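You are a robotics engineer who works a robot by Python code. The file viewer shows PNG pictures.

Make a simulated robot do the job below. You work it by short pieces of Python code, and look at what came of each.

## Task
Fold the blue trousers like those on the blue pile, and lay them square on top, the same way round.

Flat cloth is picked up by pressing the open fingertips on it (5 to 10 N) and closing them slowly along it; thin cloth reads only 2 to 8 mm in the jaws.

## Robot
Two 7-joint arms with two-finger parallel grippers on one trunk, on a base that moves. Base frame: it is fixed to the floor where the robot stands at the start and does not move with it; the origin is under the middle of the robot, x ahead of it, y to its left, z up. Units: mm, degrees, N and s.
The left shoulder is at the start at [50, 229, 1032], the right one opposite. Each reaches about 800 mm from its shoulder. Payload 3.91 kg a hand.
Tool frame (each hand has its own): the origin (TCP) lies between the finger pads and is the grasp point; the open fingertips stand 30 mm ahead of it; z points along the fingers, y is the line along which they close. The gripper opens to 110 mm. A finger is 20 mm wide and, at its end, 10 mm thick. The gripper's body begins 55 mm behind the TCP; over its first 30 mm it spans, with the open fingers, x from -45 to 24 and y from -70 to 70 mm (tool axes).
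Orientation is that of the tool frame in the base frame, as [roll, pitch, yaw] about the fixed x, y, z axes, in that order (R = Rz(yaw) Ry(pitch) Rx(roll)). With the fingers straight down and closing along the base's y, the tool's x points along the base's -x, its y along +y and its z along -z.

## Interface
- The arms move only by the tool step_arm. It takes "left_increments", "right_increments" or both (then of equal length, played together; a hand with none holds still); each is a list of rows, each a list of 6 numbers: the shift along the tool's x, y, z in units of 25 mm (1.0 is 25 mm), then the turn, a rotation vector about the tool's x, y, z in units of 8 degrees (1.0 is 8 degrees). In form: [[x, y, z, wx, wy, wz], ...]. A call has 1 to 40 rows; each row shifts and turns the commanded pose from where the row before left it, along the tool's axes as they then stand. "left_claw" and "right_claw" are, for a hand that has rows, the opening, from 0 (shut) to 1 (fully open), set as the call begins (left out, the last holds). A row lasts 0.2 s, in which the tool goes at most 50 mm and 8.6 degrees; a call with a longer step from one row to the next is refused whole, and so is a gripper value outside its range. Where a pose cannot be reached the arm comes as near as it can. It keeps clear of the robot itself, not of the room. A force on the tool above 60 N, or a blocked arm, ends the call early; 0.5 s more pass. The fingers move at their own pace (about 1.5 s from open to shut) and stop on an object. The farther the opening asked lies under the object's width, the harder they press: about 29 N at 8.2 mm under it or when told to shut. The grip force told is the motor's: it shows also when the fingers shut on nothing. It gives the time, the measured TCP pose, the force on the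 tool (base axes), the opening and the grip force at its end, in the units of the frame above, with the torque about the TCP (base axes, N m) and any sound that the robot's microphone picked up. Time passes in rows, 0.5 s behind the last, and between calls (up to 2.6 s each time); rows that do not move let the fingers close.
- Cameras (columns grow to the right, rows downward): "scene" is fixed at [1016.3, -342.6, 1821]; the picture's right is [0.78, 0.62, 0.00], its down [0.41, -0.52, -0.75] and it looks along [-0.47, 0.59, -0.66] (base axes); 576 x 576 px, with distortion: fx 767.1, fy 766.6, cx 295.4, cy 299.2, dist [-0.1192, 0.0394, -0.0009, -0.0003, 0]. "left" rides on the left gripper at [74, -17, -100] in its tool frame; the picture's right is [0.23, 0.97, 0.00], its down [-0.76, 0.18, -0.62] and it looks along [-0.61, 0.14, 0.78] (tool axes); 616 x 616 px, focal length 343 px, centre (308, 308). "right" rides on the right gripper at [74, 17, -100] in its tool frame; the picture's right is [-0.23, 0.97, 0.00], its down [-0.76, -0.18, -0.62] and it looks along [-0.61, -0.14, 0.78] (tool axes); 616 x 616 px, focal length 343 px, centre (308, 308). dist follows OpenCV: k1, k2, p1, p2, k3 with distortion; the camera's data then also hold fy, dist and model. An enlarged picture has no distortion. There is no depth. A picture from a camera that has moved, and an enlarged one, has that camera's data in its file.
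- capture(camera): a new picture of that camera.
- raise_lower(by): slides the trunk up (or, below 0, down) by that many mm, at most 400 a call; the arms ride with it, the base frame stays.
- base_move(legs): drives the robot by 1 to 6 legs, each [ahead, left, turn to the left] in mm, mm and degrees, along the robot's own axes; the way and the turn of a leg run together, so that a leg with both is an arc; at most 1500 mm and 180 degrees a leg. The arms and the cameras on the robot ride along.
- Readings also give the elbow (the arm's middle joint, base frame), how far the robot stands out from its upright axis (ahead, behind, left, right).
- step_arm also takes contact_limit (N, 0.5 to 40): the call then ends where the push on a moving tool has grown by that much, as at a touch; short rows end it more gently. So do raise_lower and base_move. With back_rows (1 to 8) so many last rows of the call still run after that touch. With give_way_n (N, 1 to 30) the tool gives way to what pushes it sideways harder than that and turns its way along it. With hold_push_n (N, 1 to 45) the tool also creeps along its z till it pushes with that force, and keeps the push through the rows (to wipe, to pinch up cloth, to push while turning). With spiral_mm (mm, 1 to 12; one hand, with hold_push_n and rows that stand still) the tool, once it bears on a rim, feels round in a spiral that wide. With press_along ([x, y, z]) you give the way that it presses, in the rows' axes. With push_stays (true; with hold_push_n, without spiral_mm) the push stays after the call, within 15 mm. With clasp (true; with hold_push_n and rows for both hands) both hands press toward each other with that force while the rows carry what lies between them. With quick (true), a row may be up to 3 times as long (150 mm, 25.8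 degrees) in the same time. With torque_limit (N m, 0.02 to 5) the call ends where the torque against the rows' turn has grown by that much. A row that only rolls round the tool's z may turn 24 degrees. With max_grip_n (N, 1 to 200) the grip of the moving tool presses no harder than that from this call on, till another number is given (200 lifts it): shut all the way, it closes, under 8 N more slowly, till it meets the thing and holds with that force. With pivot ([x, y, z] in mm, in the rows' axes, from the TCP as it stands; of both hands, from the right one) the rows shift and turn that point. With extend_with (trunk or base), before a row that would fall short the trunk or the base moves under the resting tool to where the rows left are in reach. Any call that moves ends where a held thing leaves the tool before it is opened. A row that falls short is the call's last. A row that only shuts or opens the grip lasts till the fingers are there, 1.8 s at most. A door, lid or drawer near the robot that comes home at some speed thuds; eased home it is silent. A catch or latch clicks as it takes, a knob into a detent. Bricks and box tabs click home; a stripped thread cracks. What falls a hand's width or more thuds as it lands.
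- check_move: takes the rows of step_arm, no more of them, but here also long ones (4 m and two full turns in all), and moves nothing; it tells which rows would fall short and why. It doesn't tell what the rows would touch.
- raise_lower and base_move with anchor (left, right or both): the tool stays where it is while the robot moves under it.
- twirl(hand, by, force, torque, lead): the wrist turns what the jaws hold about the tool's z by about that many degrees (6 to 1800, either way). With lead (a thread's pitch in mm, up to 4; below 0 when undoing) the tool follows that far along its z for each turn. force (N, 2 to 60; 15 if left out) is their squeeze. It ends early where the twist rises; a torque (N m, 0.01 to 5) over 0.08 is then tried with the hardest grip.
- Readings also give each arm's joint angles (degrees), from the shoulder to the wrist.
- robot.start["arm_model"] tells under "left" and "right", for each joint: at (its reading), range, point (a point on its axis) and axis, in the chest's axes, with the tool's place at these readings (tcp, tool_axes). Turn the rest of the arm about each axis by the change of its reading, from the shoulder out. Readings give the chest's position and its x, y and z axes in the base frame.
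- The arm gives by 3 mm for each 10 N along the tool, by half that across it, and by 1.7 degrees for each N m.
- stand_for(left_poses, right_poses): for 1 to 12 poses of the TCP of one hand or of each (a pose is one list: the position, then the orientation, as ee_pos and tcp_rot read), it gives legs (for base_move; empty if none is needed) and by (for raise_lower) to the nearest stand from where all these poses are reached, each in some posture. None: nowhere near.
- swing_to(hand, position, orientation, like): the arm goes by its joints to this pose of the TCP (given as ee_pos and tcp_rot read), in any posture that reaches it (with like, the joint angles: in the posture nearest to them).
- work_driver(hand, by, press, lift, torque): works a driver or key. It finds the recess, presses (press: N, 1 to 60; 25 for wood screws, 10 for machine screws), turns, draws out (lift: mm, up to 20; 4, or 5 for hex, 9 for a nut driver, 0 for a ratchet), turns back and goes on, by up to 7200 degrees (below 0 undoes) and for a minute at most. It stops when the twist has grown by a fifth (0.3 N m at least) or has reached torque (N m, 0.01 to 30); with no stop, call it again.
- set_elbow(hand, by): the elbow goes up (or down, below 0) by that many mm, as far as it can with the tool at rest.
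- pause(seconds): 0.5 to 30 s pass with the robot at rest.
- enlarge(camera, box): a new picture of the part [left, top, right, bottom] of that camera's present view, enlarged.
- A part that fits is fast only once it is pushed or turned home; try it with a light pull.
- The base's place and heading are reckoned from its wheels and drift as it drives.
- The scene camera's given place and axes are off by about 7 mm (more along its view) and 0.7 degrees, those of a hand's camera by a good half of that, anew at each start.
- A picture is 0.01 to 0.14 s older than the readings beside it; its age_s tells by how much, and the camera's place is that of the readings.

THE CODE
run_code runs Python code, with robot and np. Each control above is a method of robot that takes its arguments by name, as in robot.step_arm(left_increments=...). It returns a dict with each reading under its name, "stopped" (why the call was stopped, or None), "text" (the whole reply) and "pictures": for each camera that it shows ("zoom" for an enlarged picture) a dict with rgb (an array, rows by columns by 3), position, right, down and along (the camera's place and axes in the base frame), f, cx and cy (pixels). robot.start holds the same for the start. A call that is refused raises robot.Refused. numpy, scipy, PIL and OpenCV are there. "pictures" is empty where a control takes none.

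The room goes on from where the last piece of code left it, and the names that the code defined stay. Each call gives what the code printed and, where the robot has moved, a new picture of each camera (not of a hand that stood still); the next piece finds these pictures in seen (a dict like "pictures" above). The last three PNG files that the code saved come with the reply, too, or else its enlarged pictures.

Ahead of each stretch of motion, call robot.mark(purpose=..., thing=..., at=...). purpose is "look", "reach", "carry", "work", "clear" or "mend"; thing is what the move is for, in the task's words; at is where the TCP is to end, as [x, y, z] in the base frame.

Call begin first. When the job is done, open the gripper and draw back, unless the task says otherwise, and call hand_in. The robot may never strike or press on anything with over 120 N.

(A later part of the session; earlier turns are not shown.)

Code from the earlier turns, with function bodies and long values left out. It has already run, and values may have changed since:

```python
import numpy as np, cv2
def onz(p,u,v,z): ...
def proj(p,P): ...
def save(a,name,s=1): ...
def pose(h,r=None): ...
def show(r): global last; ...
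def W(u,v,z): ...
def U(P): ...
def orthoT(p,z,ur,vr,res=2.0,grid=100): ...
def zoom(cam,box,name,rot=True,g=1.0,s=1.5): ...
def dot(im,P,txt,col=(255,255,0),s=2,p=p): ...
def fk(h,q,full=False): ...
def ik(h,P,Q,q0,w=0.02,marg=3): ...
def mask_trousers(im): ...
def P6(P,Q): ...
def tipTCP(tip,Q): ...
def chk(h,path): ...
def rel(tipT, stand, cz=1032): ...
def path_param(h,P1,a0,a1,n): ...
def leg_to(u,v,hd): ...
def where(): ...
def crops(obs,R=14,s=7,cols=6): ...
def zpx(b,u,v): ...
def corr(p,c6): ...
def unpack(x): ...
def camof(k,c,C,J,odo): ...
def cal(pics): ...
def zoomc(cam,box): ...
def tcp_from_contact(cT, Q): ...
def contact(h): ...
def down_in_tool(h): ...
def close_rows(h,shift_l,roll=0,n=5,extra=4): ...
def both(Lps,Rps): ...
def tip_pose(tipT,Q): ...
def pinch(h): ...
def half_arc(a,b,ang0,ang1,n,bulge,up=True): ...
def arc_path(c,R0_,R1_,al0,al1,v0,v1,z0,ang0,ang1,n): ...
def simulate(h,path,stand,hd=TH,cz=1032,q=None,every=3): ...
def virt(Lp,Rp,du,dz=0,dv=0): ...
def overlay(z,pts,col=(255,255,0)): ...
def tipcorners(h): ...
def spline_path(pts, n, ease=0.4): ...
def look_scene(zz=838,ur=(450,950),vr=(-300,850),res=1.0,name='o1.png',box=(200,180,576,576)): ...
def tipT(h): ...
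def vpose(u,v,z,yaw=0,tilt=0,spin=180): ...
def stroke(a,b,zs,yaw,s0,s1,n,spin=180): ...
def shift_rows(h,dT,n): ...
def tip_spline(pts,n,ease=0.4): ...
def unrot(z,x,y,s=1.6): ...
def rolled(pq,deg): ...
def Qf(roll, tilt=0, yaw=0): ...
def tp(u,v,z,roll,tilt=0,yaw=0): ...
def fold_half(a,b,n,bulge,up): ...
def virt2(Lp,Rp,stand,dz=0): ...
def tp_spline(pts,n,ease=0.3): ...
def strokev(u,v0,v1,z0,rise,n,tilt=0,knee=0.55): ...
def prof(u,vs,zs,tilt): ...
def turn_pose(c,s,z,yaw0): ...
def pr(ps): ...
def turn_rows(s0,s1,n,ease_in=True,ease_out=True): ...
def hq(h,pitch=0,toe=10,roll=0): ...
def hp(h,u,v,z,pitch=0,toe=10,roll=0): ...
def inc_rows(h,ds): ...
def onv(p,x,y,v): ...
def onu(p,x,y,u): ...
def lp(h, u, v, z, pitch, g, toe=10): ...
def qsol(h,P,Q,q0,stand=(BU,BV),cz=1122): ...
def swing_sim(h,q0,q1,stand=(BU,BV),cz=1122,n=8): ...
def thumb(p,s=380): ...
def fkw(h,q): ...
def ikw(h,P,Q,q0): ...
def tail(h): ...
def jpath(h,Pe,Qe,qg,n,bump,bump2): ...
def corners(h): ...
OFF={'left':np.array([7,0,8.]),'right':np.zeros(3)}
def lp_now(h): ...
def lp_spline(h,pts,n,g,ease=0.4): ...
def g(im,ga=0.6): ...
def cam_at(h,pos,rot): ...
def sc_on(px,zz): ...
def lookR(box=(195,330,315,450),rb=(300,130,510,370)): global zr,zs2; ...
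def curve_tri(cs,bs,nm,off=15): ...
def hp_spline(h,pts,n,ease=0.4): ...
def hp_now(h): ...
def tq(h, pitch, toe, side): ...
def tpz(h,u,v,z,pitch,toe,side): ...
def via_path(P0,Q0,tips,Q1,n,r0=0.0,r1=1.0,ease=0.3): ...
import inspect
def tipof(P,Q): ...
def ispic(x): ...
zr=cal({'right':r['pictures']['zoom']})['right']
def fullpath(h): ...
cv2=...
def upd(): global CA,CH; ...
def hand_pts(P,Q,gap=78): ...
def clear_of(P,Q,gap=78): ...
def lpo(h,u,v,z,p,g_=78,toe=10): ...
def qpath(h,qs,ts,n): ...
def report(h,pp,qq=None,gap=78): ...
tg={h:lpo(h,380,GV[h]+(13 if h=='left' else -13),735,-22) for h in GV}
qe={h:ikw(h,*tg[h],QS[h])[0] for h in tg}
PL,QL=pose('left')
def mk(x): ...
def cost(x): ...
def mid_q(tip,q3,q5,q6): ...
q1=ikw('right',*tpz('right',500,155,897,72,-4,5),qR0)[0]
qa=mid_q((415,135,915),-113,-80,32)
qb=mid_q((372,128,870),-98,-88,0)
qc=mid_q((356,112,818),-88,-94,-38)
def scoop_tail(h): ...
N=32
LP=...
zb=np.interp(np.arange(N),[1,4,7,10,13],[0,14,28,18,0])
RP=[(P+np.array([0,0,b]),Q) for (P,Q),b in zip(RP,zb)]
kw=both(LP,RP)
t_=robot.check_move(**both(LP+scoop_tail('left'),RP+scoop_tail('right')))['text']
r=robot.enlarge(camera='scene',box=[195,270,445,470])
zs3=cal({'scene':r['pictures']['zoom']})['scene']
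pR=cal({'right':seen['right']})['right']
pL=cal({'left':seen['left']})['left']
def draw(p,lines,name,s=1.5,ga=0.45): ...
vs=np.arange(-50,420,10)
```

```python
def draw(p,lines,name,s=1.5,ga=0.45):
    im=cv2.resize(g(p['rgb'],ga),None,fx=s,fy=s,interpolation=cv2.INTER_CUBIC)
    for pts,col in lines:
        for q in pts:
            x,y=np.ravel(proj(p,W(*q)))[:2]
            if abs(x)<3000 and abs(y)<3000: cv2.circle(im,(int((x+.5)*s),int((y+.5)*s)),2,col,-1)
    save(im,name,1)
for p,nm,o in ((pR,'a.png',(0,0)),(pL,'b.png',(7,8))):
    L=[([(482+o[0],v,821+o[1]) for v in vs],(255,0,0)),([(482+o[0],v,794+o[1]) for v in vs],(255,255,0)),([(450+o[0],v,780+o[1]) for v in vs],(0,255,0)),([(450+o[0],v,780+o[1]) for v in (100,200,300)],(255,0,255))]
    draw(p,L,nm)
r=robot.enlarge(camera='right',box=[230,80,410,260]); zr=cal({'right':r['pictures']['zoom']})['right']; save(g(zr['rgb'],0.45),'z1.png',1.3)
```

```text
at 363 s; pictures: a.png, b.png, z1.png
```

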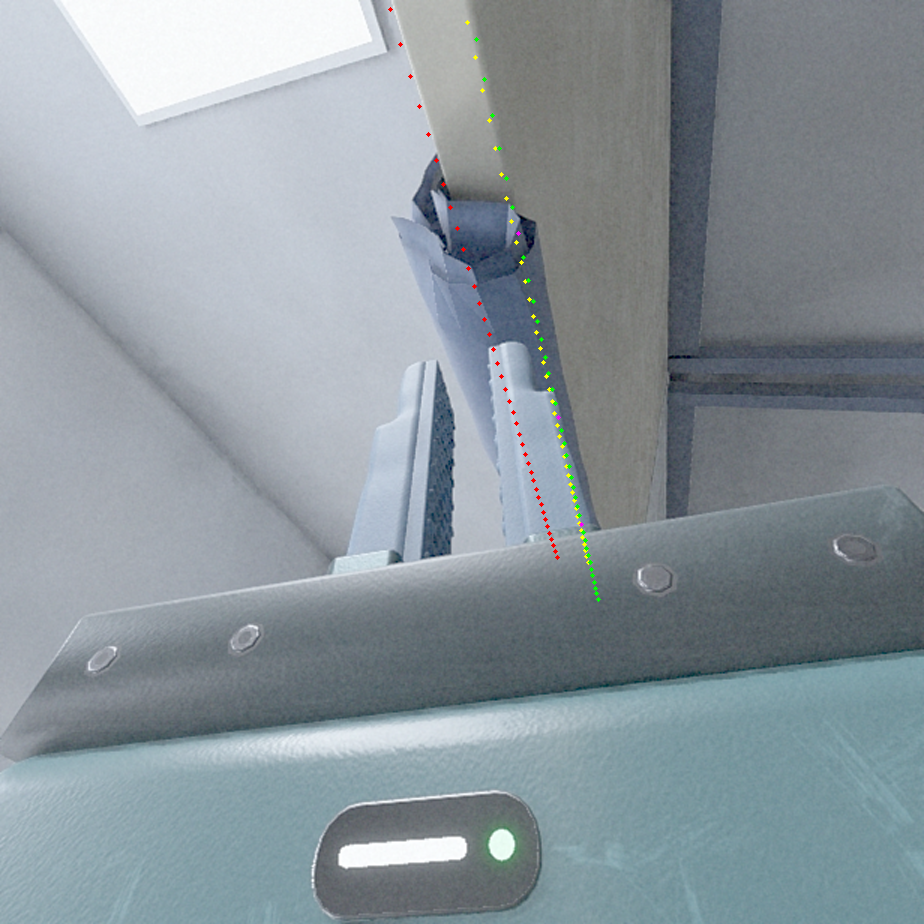

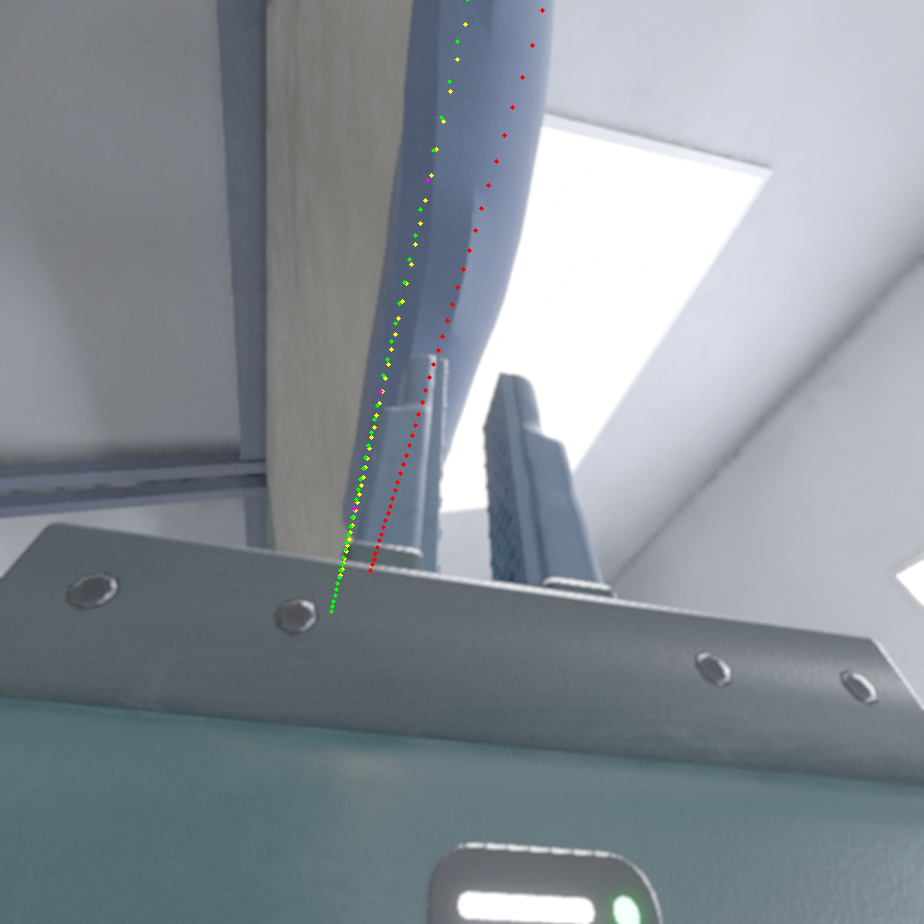

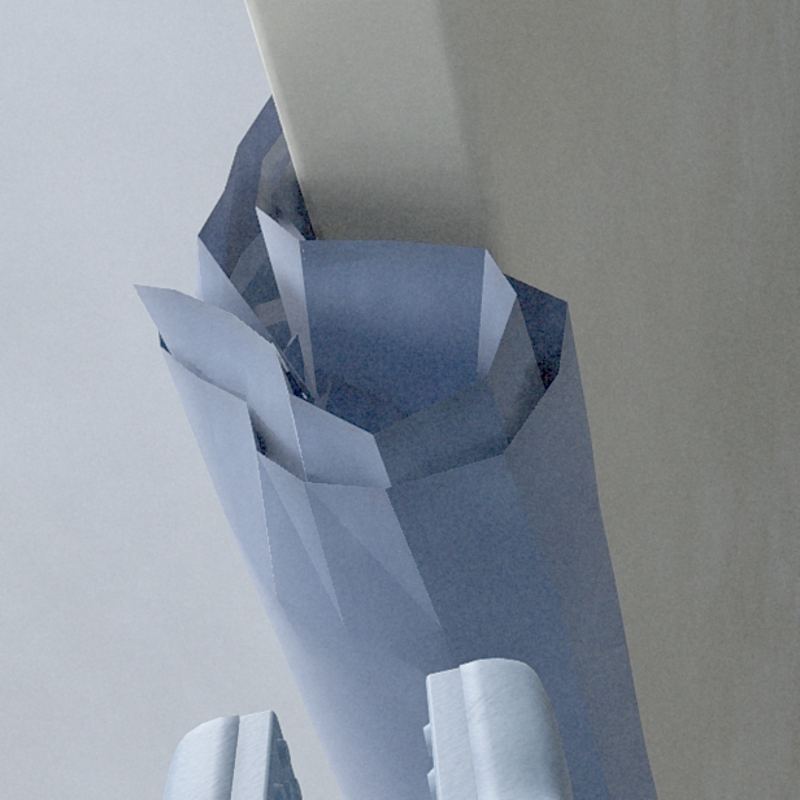

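```python
for px in [(273,95),(198,235),(257,208),(135,285),(162,348),(257,452),(308,483),(388,488),(505,452),(567,303),(485,250),(305,240)]:
    print(px,[np.round(onv(zr,px[0]/1.3,px[1]/1.3,vv)) for vv in (80,90,100)])
# silhouettes at the grips
for p,pxs,o in ((pR,[(415,290),(440,360),(470,420),(545,290),(556,350),(570,420)],(0,0)),(pL,[(551,50),(541,130),(522,240),(500,305),(460,405),(409,50),(402,130),(387,240),(377,305),(358,420)],(7,8))):
    for px in pxs:
        print(px,[np.round(onu(p,px[0]/1.5,px[1]/1.5,uu+o[0])-np.array([o[0],0,o[1]])) for uu in (430,445,460)])
```

```text
(273, 95) [array([490.,  80., 824.]), array([522.,  90., 840.]), array([554., 100., 856.])]
(198, 235) [array([446.,  80., 817.]), array([471.,  90., 832.]), array([497., 100., 847.])]
(257, 208) [array([451.,  80., 810.]), array([477.,  90., 825.]), array([504., 100., 839.])]
(135, 285) [array([434.,  80., 821.]), array([458.,  90., 837.]), array([482., 100., 852.])]
(162, 348) [array([416.,  80., 809.]), array([438.,  90., 823.]), array([459., 100., 837.])]
(257, 452) [array([392.,  80., 786.]), array([409.,  90., 797.]), array([427., 100., 808.])]
(308, 483) [array([385.,  80., 778.]), array([402.,  90., 788.]), array([419., 100., 798.])]
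(388, 488) [array([383.,  80., 769.]), array([400.,  90., 778.]), array([416., 100., 786.])]
(505, 452) [array([387.,  80., 759.]), array([405.,  90., 766.]), array([422., 100., 773.])]
(567, 303) [array([414.,  80., 760.]), array([435.,  90., 767.]), array([456., 100., 774.])]
(485, 250) [array([429.,  80., 773.]), array([452.,  90., 782.]), array([475., 100., 791.])]
(305, 240) [array([439.,  80., 799.]), array([464.,  90., 812.]), array([488., 100., 824.])]
(415, 290) [array([430., 108., 820.]), array([445., 118., 830.]), array([460., 127., 840.])]
(440, 360) [array([430., 145., 822.]), array([445., 157., 832.]), array([460., 169., 842.])]
(470, 420) [array([430., 184., 818.]), array([445., 200., 828.]), array([460., 216., 838.])]
(545, 290) [array([430., 113., 767.]), array([445., 122., 772.]), array([460., 132., 777.])]
(556, 350) [array([430., 140., 767.]), array([445., 152., 772.]), array([460., 164., 778.])]
(570, 420) [array([430., 181., 767.]), array([445., 197., 772.]), array([460., 212., 777.])]
(551, 50) [array([430., 347., 800.]), array([445., 345., 808.]), array([460., 343., 817.])]
(541, 130) [array([430., 328., 805.]), array([445., 324., 815.]), array([460., 320., 824.])]
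(522, 240) [array([430., 293., 813.]), array([445., 285., 823.]), array([460., 278., 833.])]
(500, 305) [array([430., 265., 815.]), array([445., 255., 825.]), array([460., 245., 835.])]
(460, 405) [array([430., 208., 814.]), array([445., 193., 824.]), array([460., 178., 834.])]
(409, 50) [array([430., 339., 760.]), array([445., 336., 764.]), array([460., 333., 769.])]
(402, 130) [array([430., 320., 761.]), array([445., 315., 766.]), array([460., 311., 771.])]
(387, 240) [array([430., 287., 763.]), array([445., 279., 768.]), array([460., 272., 773.])]
(377, 305) [array([430., 262., 764.]), array([445., 252., 769.]), array([460., 242., 774.])]
(358, 420) [array([430., 201., 765.]), array([445., 185., 770.]), array([460., 169., 776.])]
at 363 s; pictures: none, as the robot has not moved
```

```python
for p,pxs in ((pR,[(671,20),(669,200),(668,340)]),(pL,[(267,20),(266,200),(267,400)])):
    print([np.round(U(onz(p,px[0]/1.5,px[1]/1.5,794))) for px in pxs],[np.round(U(onz(p,px[0]/1.5,px[1]/1.5,802))) for px in pxs])
GV={'left':272,'right':122}; G=84
def sp(h,pts,n,ease=0.4,g_=None):
    o=OFF[h]
    return lp_spline(h,[(u+o[0],v,z+o[2],p,t) for (u,v,z,p,t) in pts],n,G if g_ is None else g_,ease)
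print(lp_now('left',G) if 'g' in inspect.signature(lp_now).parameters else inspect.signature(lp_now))
A={}
for h in GV:
    sg=1 if h=='left' else -1; vv=GV[h]
    A[h]=sp(h,[(405,vv+sg*9,736,-25,10),(435,vv+sg*5,745,-28,10),(462,vv+sg,761,-30,10),(471,vv,783,-30,10),(471,vv,804,-28,10)],14)
    print(h); report(h,A[h],gap=G)
```

```text
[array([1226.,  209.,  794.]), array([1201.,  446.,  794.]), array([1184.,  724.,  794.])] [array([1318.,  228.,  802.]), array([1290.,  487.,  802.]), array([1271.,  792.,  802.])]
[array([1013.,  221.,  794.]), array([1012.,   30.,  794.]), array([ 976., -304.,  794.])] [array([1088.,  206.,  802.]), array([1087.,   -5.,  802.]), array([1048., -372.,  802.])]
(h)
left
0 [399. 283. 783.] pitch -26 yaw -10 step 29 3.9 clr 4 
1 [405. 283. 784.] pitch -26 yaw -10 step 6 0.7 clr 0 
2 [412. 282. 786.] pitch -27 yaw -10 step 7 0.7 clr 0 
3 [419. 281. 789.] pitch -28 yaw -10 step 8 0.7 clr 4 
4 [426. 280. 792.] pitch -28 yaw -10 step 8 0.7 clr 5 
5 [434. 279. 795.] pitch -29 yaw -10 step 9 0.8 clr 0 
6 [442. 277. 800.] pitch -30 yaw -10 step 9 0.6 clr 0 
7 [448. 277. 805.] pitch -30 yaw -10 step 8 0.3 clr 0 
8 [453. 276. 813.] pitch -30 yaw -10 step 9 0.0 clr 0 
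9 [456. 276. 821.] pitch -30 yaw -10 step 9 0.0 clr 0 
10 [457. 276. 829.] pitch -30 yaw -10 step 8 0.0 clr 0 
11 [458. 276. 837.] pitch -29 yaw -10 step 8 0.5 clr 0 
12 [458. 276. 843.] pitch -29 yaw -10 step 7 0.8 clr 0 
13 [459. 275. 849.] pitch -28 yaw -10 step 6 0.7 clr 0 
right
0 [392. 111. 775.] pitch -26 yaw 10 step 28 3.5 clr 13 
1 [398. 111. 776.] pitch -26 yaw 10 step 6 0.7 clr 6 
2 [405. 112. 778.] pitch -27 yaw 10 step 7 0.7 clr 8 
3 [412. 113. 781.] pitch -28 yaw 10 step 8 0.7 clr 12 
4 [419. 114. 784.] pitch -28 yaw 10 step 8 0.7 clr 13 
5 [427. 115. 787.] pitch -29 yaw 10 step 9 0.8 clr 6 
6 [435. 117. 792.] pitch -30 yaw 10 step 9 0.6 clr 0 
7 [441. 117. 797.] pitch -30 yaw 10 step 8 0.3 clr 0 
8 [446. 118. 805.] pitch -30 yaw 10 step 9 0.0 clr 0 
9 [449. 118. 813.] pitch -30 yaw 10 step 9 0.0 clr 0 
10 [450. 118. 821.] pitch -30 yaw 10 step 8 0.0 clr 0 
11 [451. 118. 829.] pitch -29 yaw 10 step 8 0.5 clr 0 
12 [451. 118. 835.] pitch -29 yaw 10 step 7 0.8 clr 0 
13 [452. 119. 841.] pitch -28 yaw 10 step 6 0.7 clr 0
at 363 s; pictures: none, as the robot has not moved
```

```python
OFF['left']=np.array([7.,0,9.5])
for h in GV:
    sg=1 if h=='left' else -1; vv=GV[h]
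    l0=lp_now(h); print(l0)
    v0=tipT(h)[1]
    A[h]=sp(h,[(383,v0-sg*2,733,-22,10),(408,vv+sg*8,737,-25,10),(436,vv+sg*5,745,-28,10),(462,vv+sg,761,-30,10),(471,vv,783,-30,10),(471,vv,804,-28,10)],17,ease=0.7)
print([round(tipof(*p)[0]) for p in A['right']])
kw=both(A['left'],A['right']); t_=robot.check_move(**kw)['text']; print(t_[:300])
if t_.startswith('every row'):
    robot.mark(purpose='reach',thing='blue trousers',at=[float(x) for x in W(460,122,875)])
    r=robot.step_arm(**kw,left_claw=G/110,right_claw=G/110); show(r); print(where())
    r=robot.enlarge(camera='scene',box=[170,270,370,470])
    zs3=cal({'scene':r['pictures']['zoom']})['scene']; save(g(zs3['rgb']),'z1.png',1.5)
```

```text
(array([374.4, 276.9, 773.3]), np.float64(-21.699965272469747))
(array([369.2, 101.2, 764.9]), np.float64(-22.099858259271556))
[370, 374, 379, 386, 393, 402, 411, 420, 430, 438, 444, 448, 450, 450, 451, 451, 452]
every row is in reach
stopped: None t 367.0
left [307.5, 413.5, 835.6] [61.8, 0.0, 100.0] F [1.4, -0.3, 0.2] gap 83.9 gf 0.4 
    q [54.9, 21.5, -114.6, 73.9, -68.6, -89.7, 48.8] el [-8.0, 544.0, 951.0]
right [359.1, 255.3, 826.8] [-62.0, 0.1, -59.4] F [-0.8, 0.2, -0.5] gap 83.9 gf 0.2 
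    q [37.0, 20.7, -86.3, 71.2, -90.6, -73.7, 45.3] el [157.8, -82.0, 891.0]
base [-167.4, 141.3, 19.9] chest [-166.8, 140.5, 1128.0] out [590.0, 300.0, 400.0, 390.0]
  * left joints allow a turn about the tool's z of [230.0, -120.0]
  * right joints allow a turn about the tool's z of [120.0, -210.0]
base T [-107.6  190.8] -0.5
left tcp T [432.3 280.4 835.6] tip T [458.4 275.6 849.8]
right tcp T [425.6 114.1 826.8] tip T [451.6 118.8 840.9]
None
at 367 s; pictures: scene, right, left, z1.png
```

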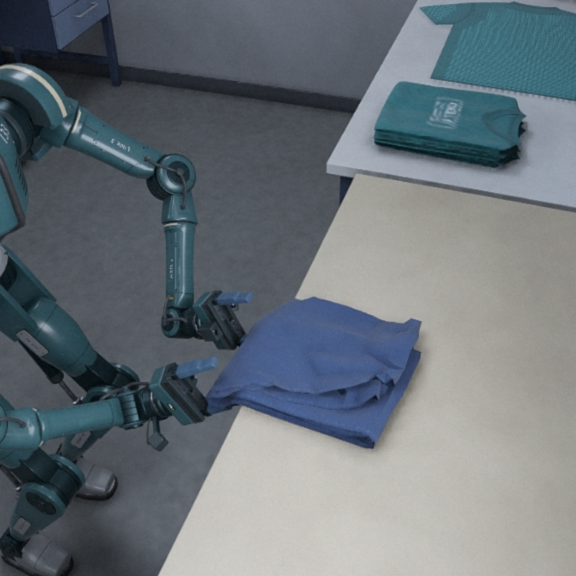

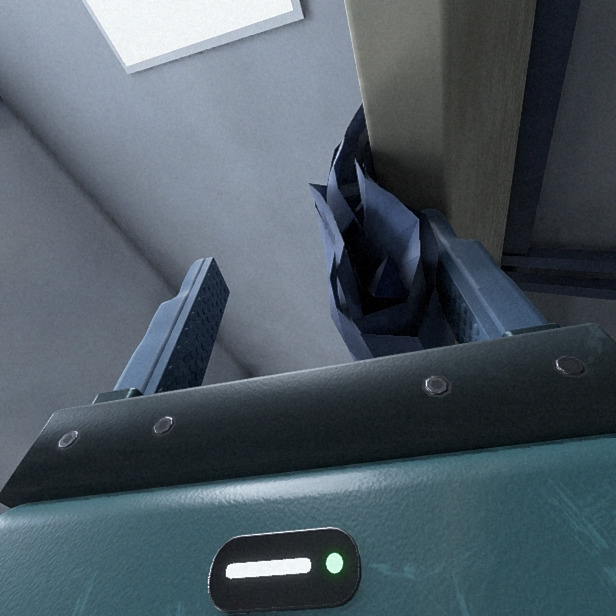

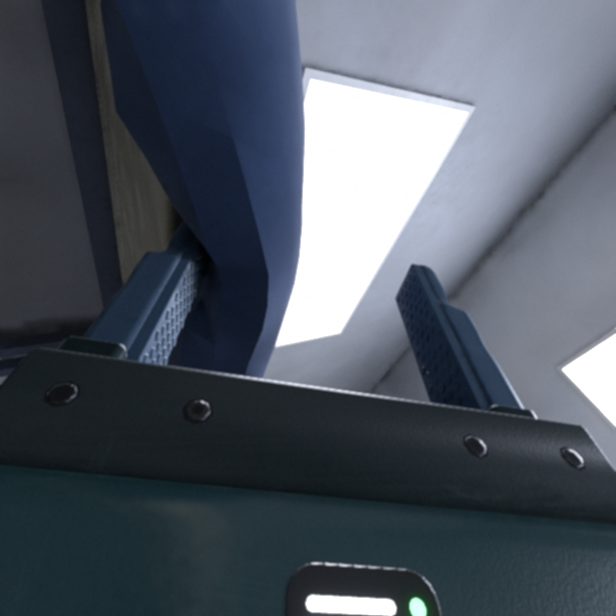

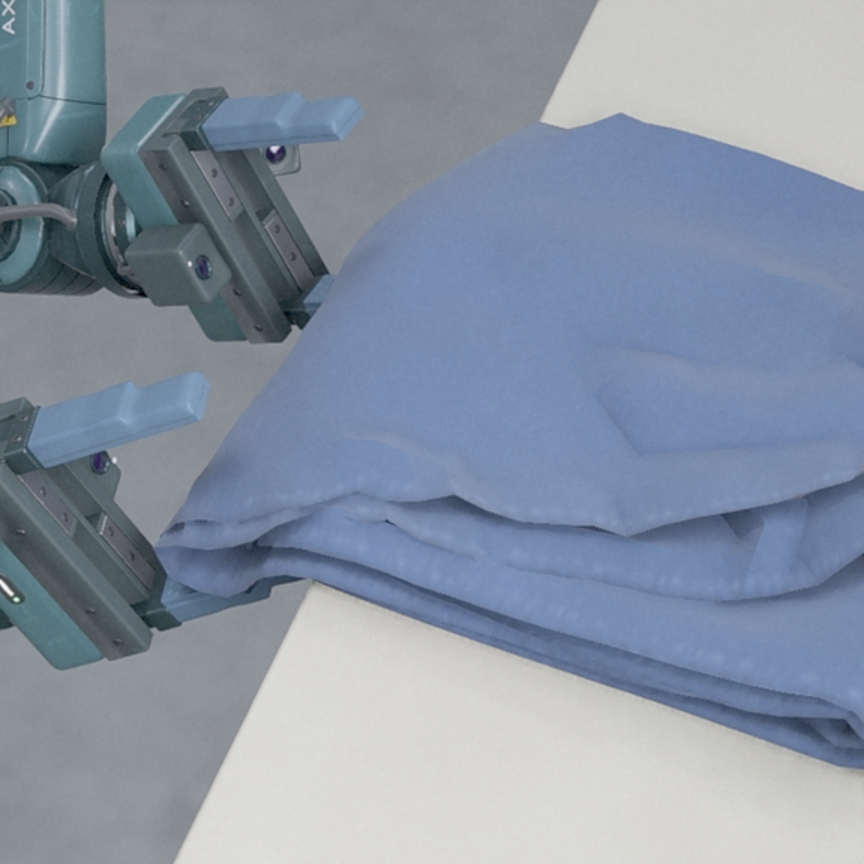

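```python
for h in GV:
    vv=GV[h]
    A[h]=sp(h,[(471,vv,804,-28,10),(472,vv,822,-17,10),(475,vv,835,-5,10),(482,vv,837.5,-1,10),(489,vv,837.5,1,10)],11,ease=0.4)
kw=both(A['left'],A['right']); t_=robot.check_move(**kw)['text']; print(t_[:300])
if t_.startswith('every row'):
    r=robot.step_arm(**kw); show(r); print(where())
    r=robot.enlarge(camera='scene',box=[170,270,370,470])
    zs3=cal({'scene':r['pictures']['zoom']})['scene']; save(g(zs3['rgb']),'z1.png',1.5)
    r=robot.enlarge(camera='right',box=[250,100,550,400]); save(g(r['pictures']['zoom']['rgb'],0.5),'z2.png',1.4)
```

```text
every row is in reach
stopped: None t 369.6
left [341.6, 422.8, 890.1] [91.5, 0.0, 100.5] F [0.8, -0.7, -0.1] gap 84.0 gf 0.2 
    q [69.4, 32.7, -108.0, 100.1, -33.2, -67.7, 25.8] el [-12.0, 600.9, 1026.1]
right [390.3, 269.5, 879.4] [-91.0, 0.0, -59.7] F [-1.0, 0.0, -0.1] gap 83.9 gf 0.4 
    q [43.9, 30.0, -77.5, 98.0, -43.8, -55.5, 7.1] el [188.9, -120.8, 930.0]
base [-167.4, 141.3, 19.9] chest [-166.8, 140.4, 1127.0] out [600.0, 300.0, 450.0, 430.0]
  * left joints allow a turn about the tool's z of [220.0, -240.0]
  * right joints allow a turn about the tool's z of [200.0, -220.0]
base T [-107.6  190.8] -0.5
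left tcp T [467.6 277.2 890.1] tip T [497.1 272.1 889.3]
right tcp T [459.8 116.5 879.4] tip T [489.3 121.7 878.9]
None
at 370 s; pictures: scene, right, left, z1.png, z2.png
```

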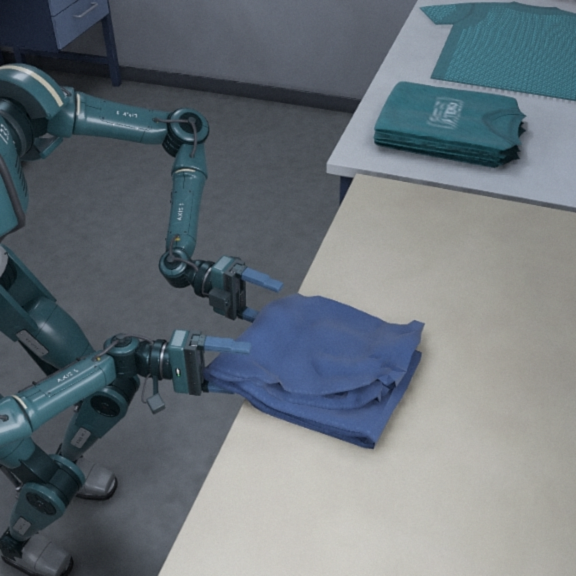

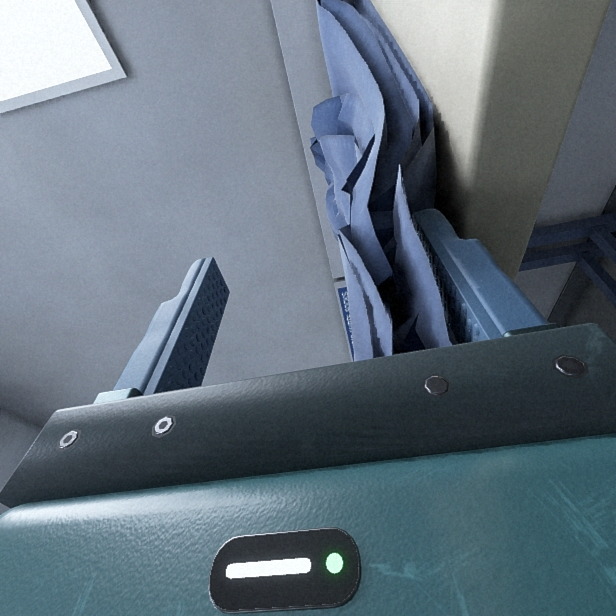

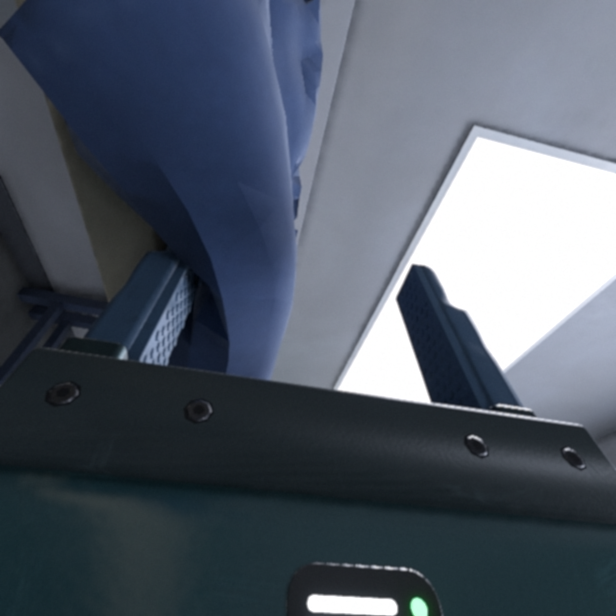

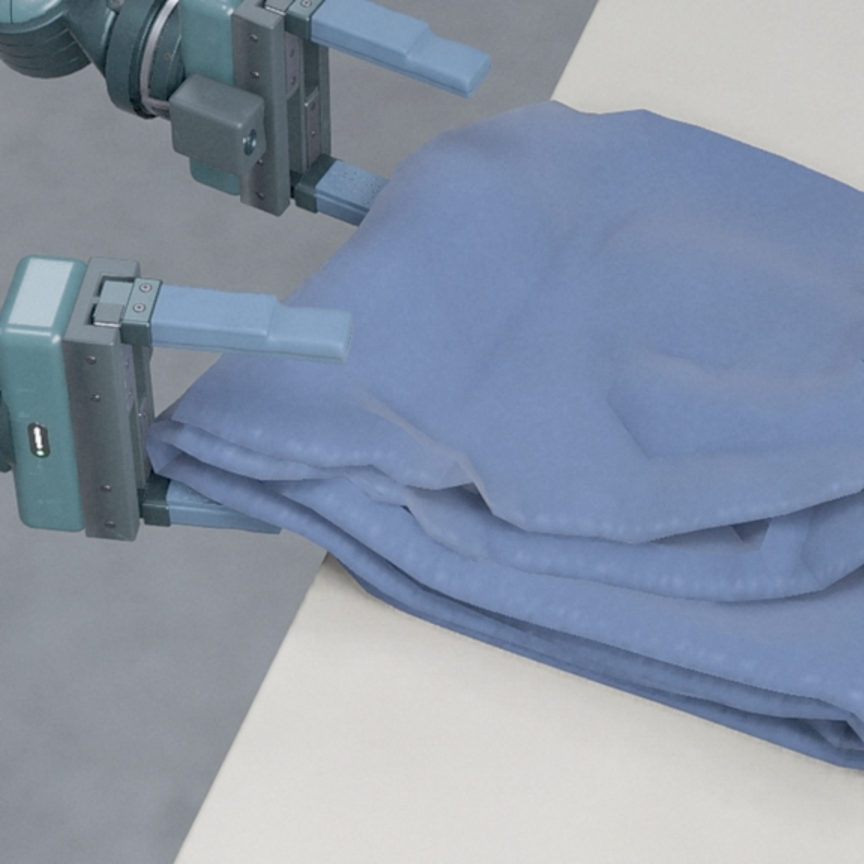

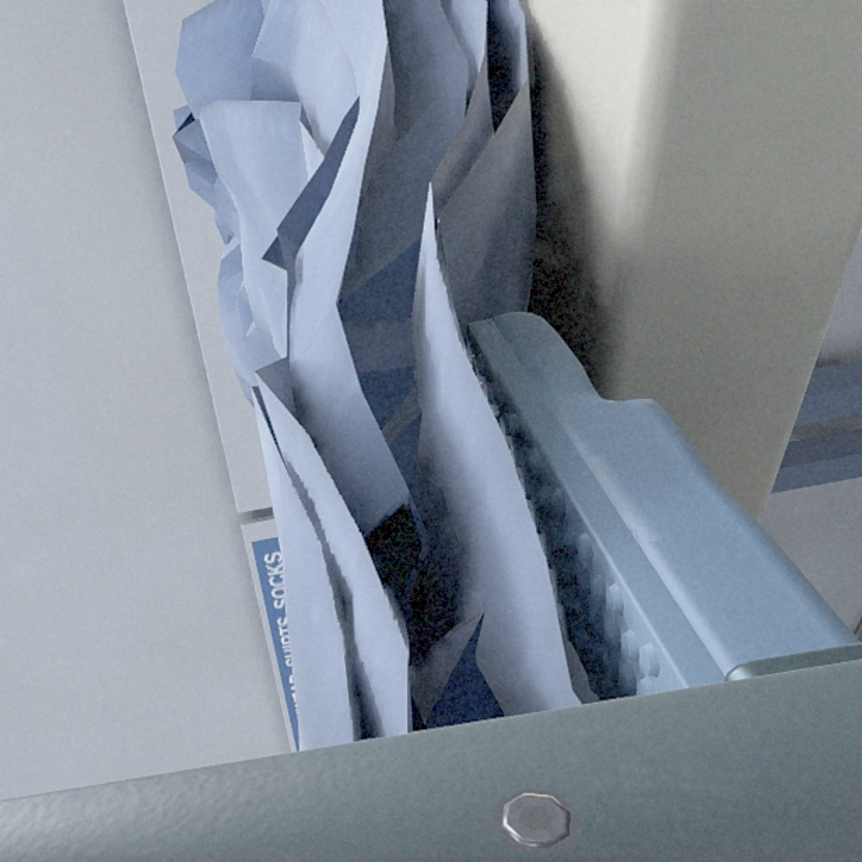

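```python
r=robot.enlarge(camera='scene',box=[195,265,315,385])
zs4=cal({'scene':r['pictures']['zoom']})['scene']; save(g(zs4['rgb']),'z1.png',1.5)
o=orthoT(zs3,865,(380,600),(60,400),res=0.4,grid=20); save(g(o),'a.png',1)
pL=cal({'left':seen['left']})['left']
save(g(pL['rgb'],0.45),'b.png',1.5)
print(U(np.array(pL['position'])))
for px in [(0,32),(45,95),(80,150),(160,235),(200,280),(215,320),(228,365),(275,370),(295,270),(290,160),(270,10)]:
    print(px,[np.round(onu(pL,px[0],px[1],uu)) for uu in (440,460,489)])
```

```text
[384.7 366.4 873.8]
(0, 32) [array([440., 348., 833.]), array([460., 341., 818.]), array([489., 332., 796.])]
(45, 95) [array([440., 341., 836.]), array([460., 332., 822.]), array([489., 319., 803.])]
(80, 150) [array([440., 334., 839.]), array([460., 322., 827.]), array([489., 304., 808.])]
(160, 235) [array([440., 319., 851.]), array([460., 302., 842.]), array([489., 277., 830.])]
(200, 280) [array([440., 308., 858.]), array([460., 287., 853.]), array([489., 257., 844.])]
(215, 320) [array([440., 295., 862.]), array([460., 269., 857.]), array([489., 231., 851.])]
(228, 365) [array([440., 274., 866.]), array([460., 240., 863.]), array([489., 192., 859.])]
(275, 370) [array([440., 275., 880.]), array([460., 243., 883.]), array([489., 195., 886.])]
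(295, 270) [array([440., 317., 879.]), array([460., 299., 880.]), array([489., 273., 883.])]
(290, 160) [array([440., 340., 873.]), array([460., 331., 873.]), array([489., 317., 873.])]
(270, 10) [array([440., 358., 868.]), array([460., 355., 865.]), array([489., 351., 862.])]
at 370 s; pictures: z1.png, a.png, b.png
```

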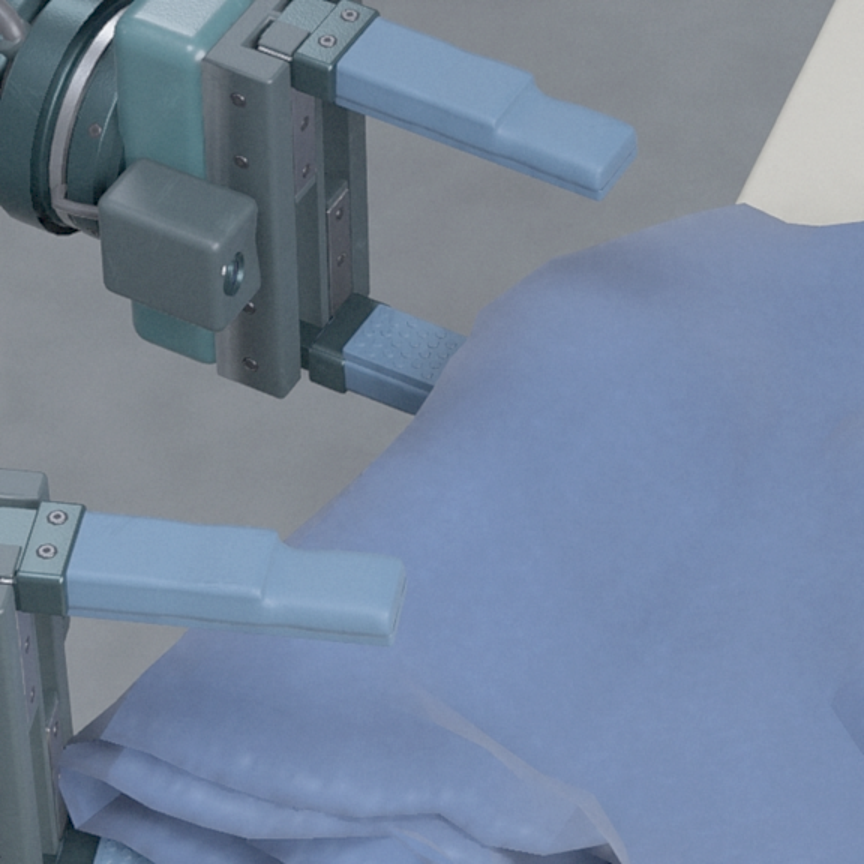

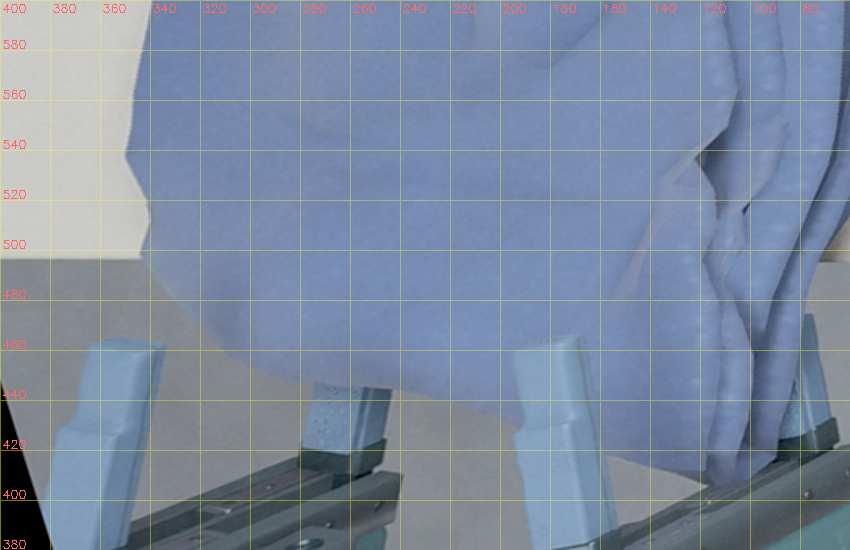

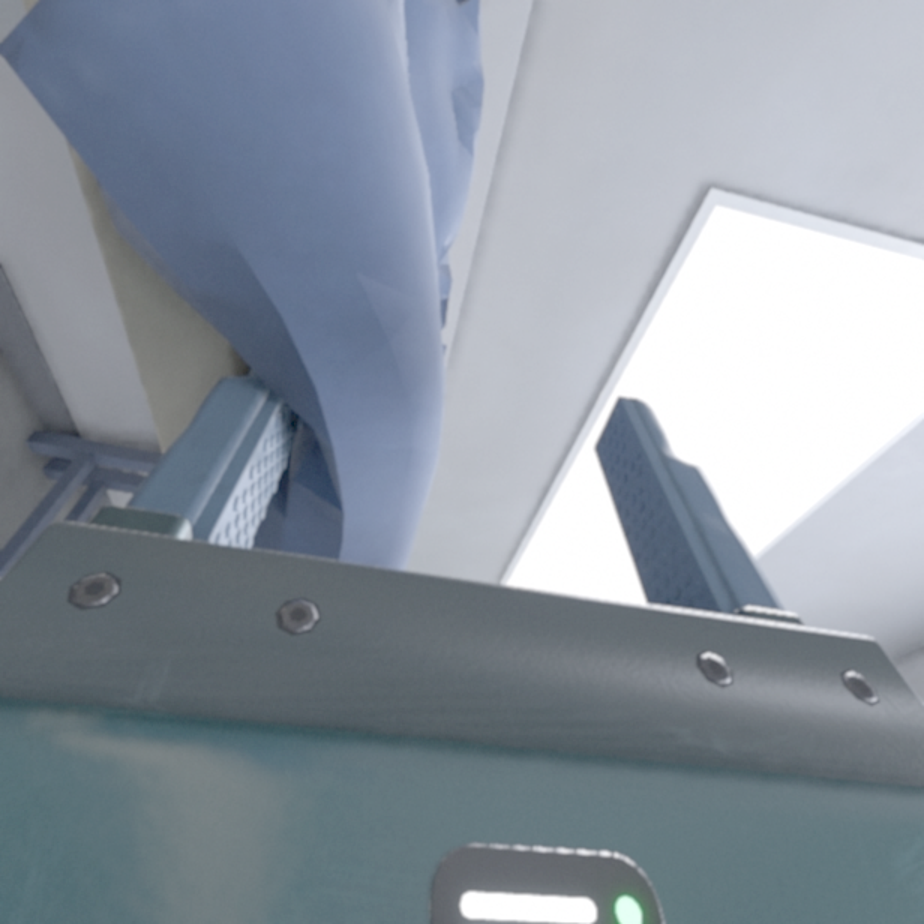

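```python
low=[(0,0,0)]*3+[(0,0,-8)]*4+[(0,0,0)]*2
dl=low+[(-5,0.3,0),(-9,0.5,0),(-10,0.5,0),(-10,0.5,0),(-6,0.3,0),(-2,0,0)]
dr=low+[(0,0,0)]*6
robot.mark(purpose='work',thing='blue trousers',at=[float(x) for x in W(425,278,858)])
r=robot.step_arm(left_increments=inc_rows('left',dl),right_increments=inc_rows('right',dr),left_claw=0.0,right_claw=0.0,max_grip_n=19); show(r); print(where())
r=robot.enlarge(camera='scene',box=[170,260,440,470])
zs3=cal({'scene':r['pictures']['zoom']})['scene']; save(g(zs3['rgb']),'z1.png',1.5)
o=orthoT(zs3,852,(370,800),(20,400),res=0.48,grid=50); save(g(o),'a.png',1)
```

```text
stopped: None t 375.9
left [302.0, 410.0, 856.8] [91.2, -0.1, 100.8] F [4.0, -0.4, 0.2] gap 11.5 gf 15.1 
    q [64.6, 33.1, -111.1, 103.1, -38.7, -74.1, 27.3] el [-23.1, 599.2, 1004.9]
right [389.6, 269.5, 848.1] [-90.9, 0.1, -59.5] F [-2.4, -0.2, 0.1] gap 10.6 gf 17.6 
    q [41.4, 28.5, -78.2, 93.1, -49.4, -53.9, 12.2] el [180.0, -116.9, 918.1]
base [-167.4, 141.3, 19.9] chest [-166.7, 140.4, 1126.6] out [600.0, 300.0, 450.0, 430.0]
  * left joints allow a turn about the tool's z of [220.0, -220.0]
  * right joints allow a turn about the tool's z of [210.0, -230.0]
base T [-107.6  190.8] -0.5
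left tcp T [426.  279.  856.8] tip T [455.5 274.  856.2]
right tcp T [459.1 116.8 848.1] tip T [488.6 122.1 847.6]
None
at 376 s; pictures: scene, right, left, z1.png, a.png
```

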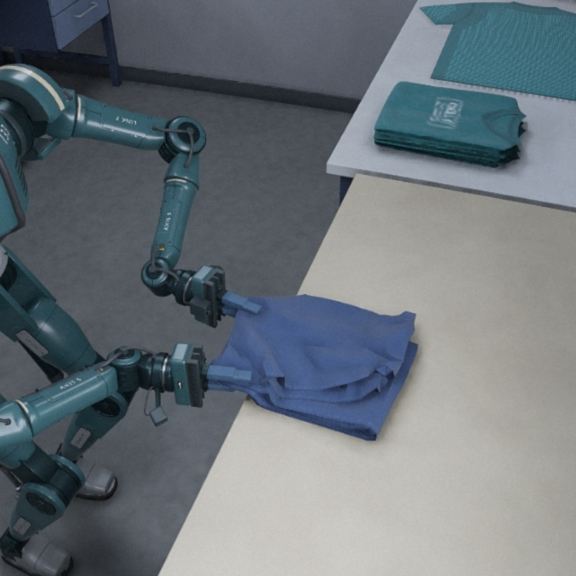

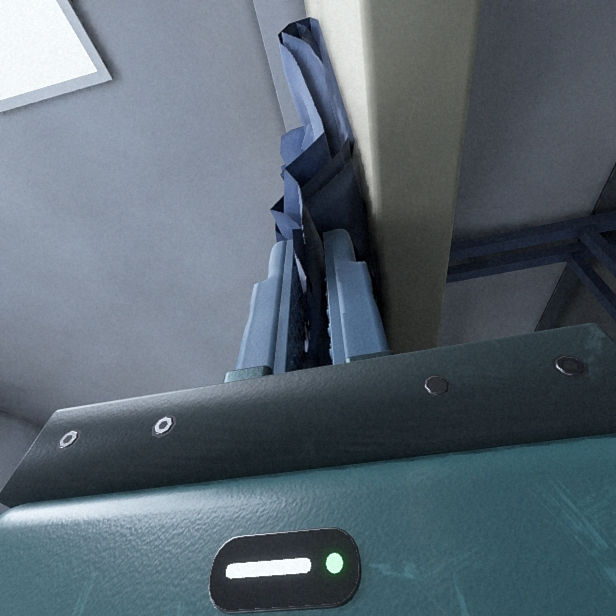

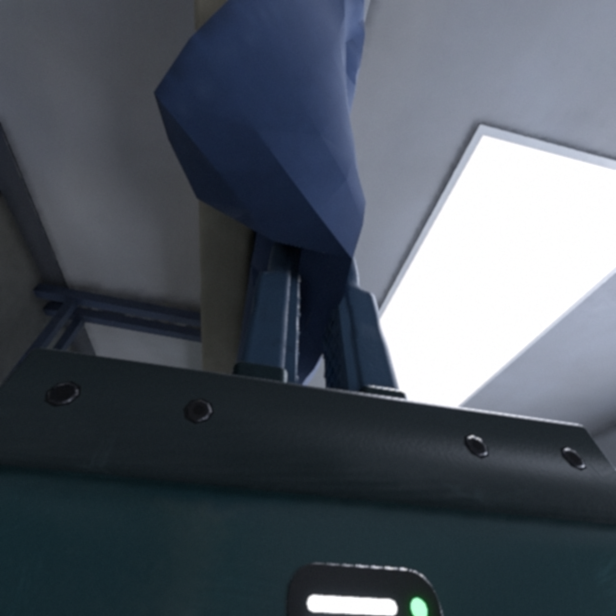

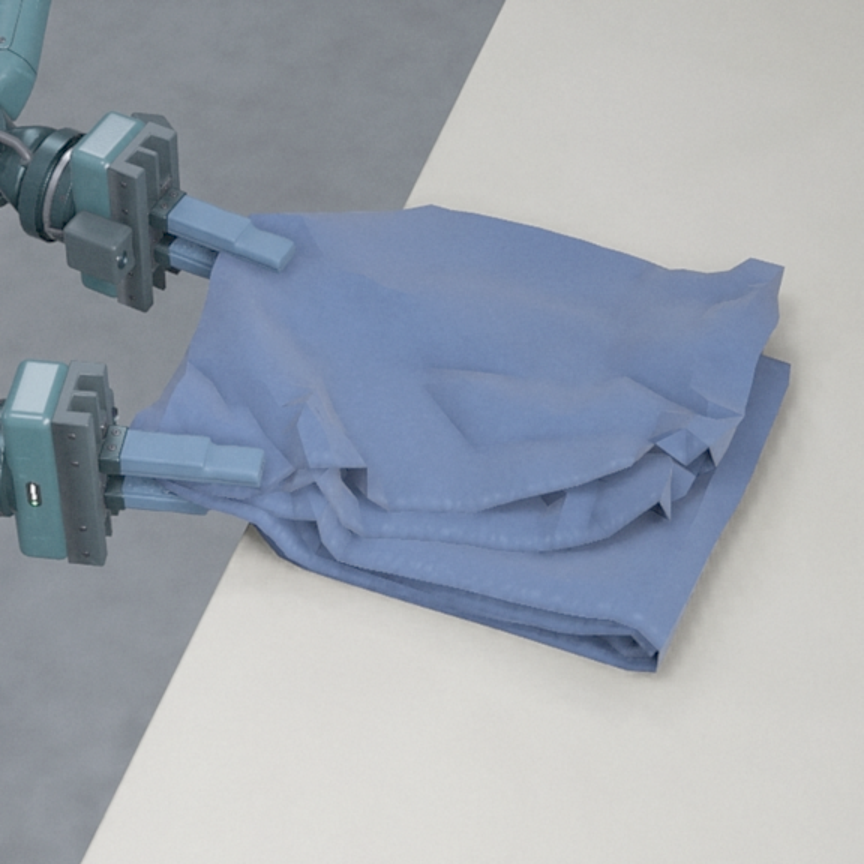

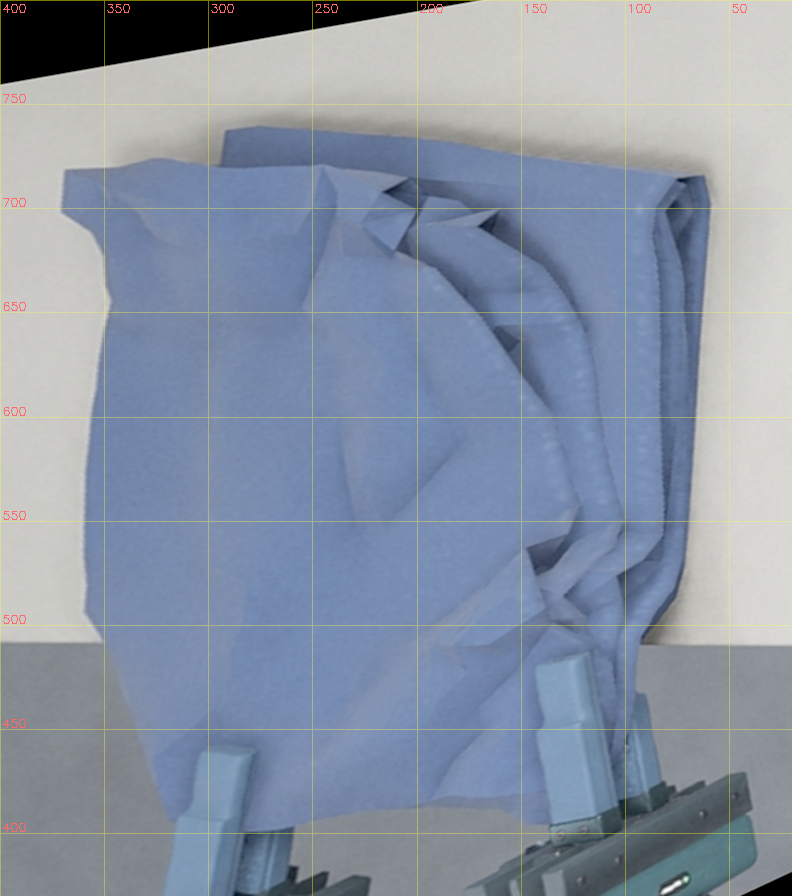

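```python
robot.mark(purpose='reach',thing='blue trousers',at=[float(x) for x in W(453,280,857)])
dl=[(0,0,0)]*3+[(0,0.5,-1),(4,0.5,0),(8,1,0),(8,1,0),(5,0.5,0),(2,0,0)]
r=robot.step_arm(left_increments=inc_rows('left',dl),left_claw=60/110); show(r); print(where())
r=robot.enlarge(camera='scene',box=[170,260,440,470])
zs3=cal({'scene':r['pictures']['zoom']})['scene']; save(g(zs3['rgb']),'z1.png',1.5)
o=orthoT(zs3,852,(370,800),(20,400),res=0.48,grid=50); save(g(o),'a.png',1)
```

```text
stopped: None t 378.8
left [325.9, 422.0, 856.6] [91.3, -0.1, 100.4] F [0.8, -0.5, 0.2] gap 60.1 gf 0.8 
    q [65.4, 32.4, -109.7, 98.3, -38.3, -69.2, 29.0] el [-19.0, 597.0, 1007.2]
right [389.6, 269.3, 848.0] [-90.9, 0.1, -59.6] F [-1.4, 0.2, -0.3] gap 10.6 gf 17.6 
    q [41.3, 28.5, -78.2, 93.1, -49.4, -54.0, 12.2] el [180.0, -115.9, 917.9]
base [-167.4, 141.3, 19.9] chest [-166.8, 140.4, 1126.6] out [600.0, 300.0, 450.0, 430.0]
  * left joints allow a turn about the tool's z of [220.0, -230.0]
base T [-107.6  190.8] -0.5
left tcp T [452.6 281.9 856.6] tip T [482.1 276.7 855.9]
right tcp T [459.  116.6 848. ] tip T [488.6 121.8 847.5]
None
at 379 s; pictures: scene, left, z1.png, a.png
```

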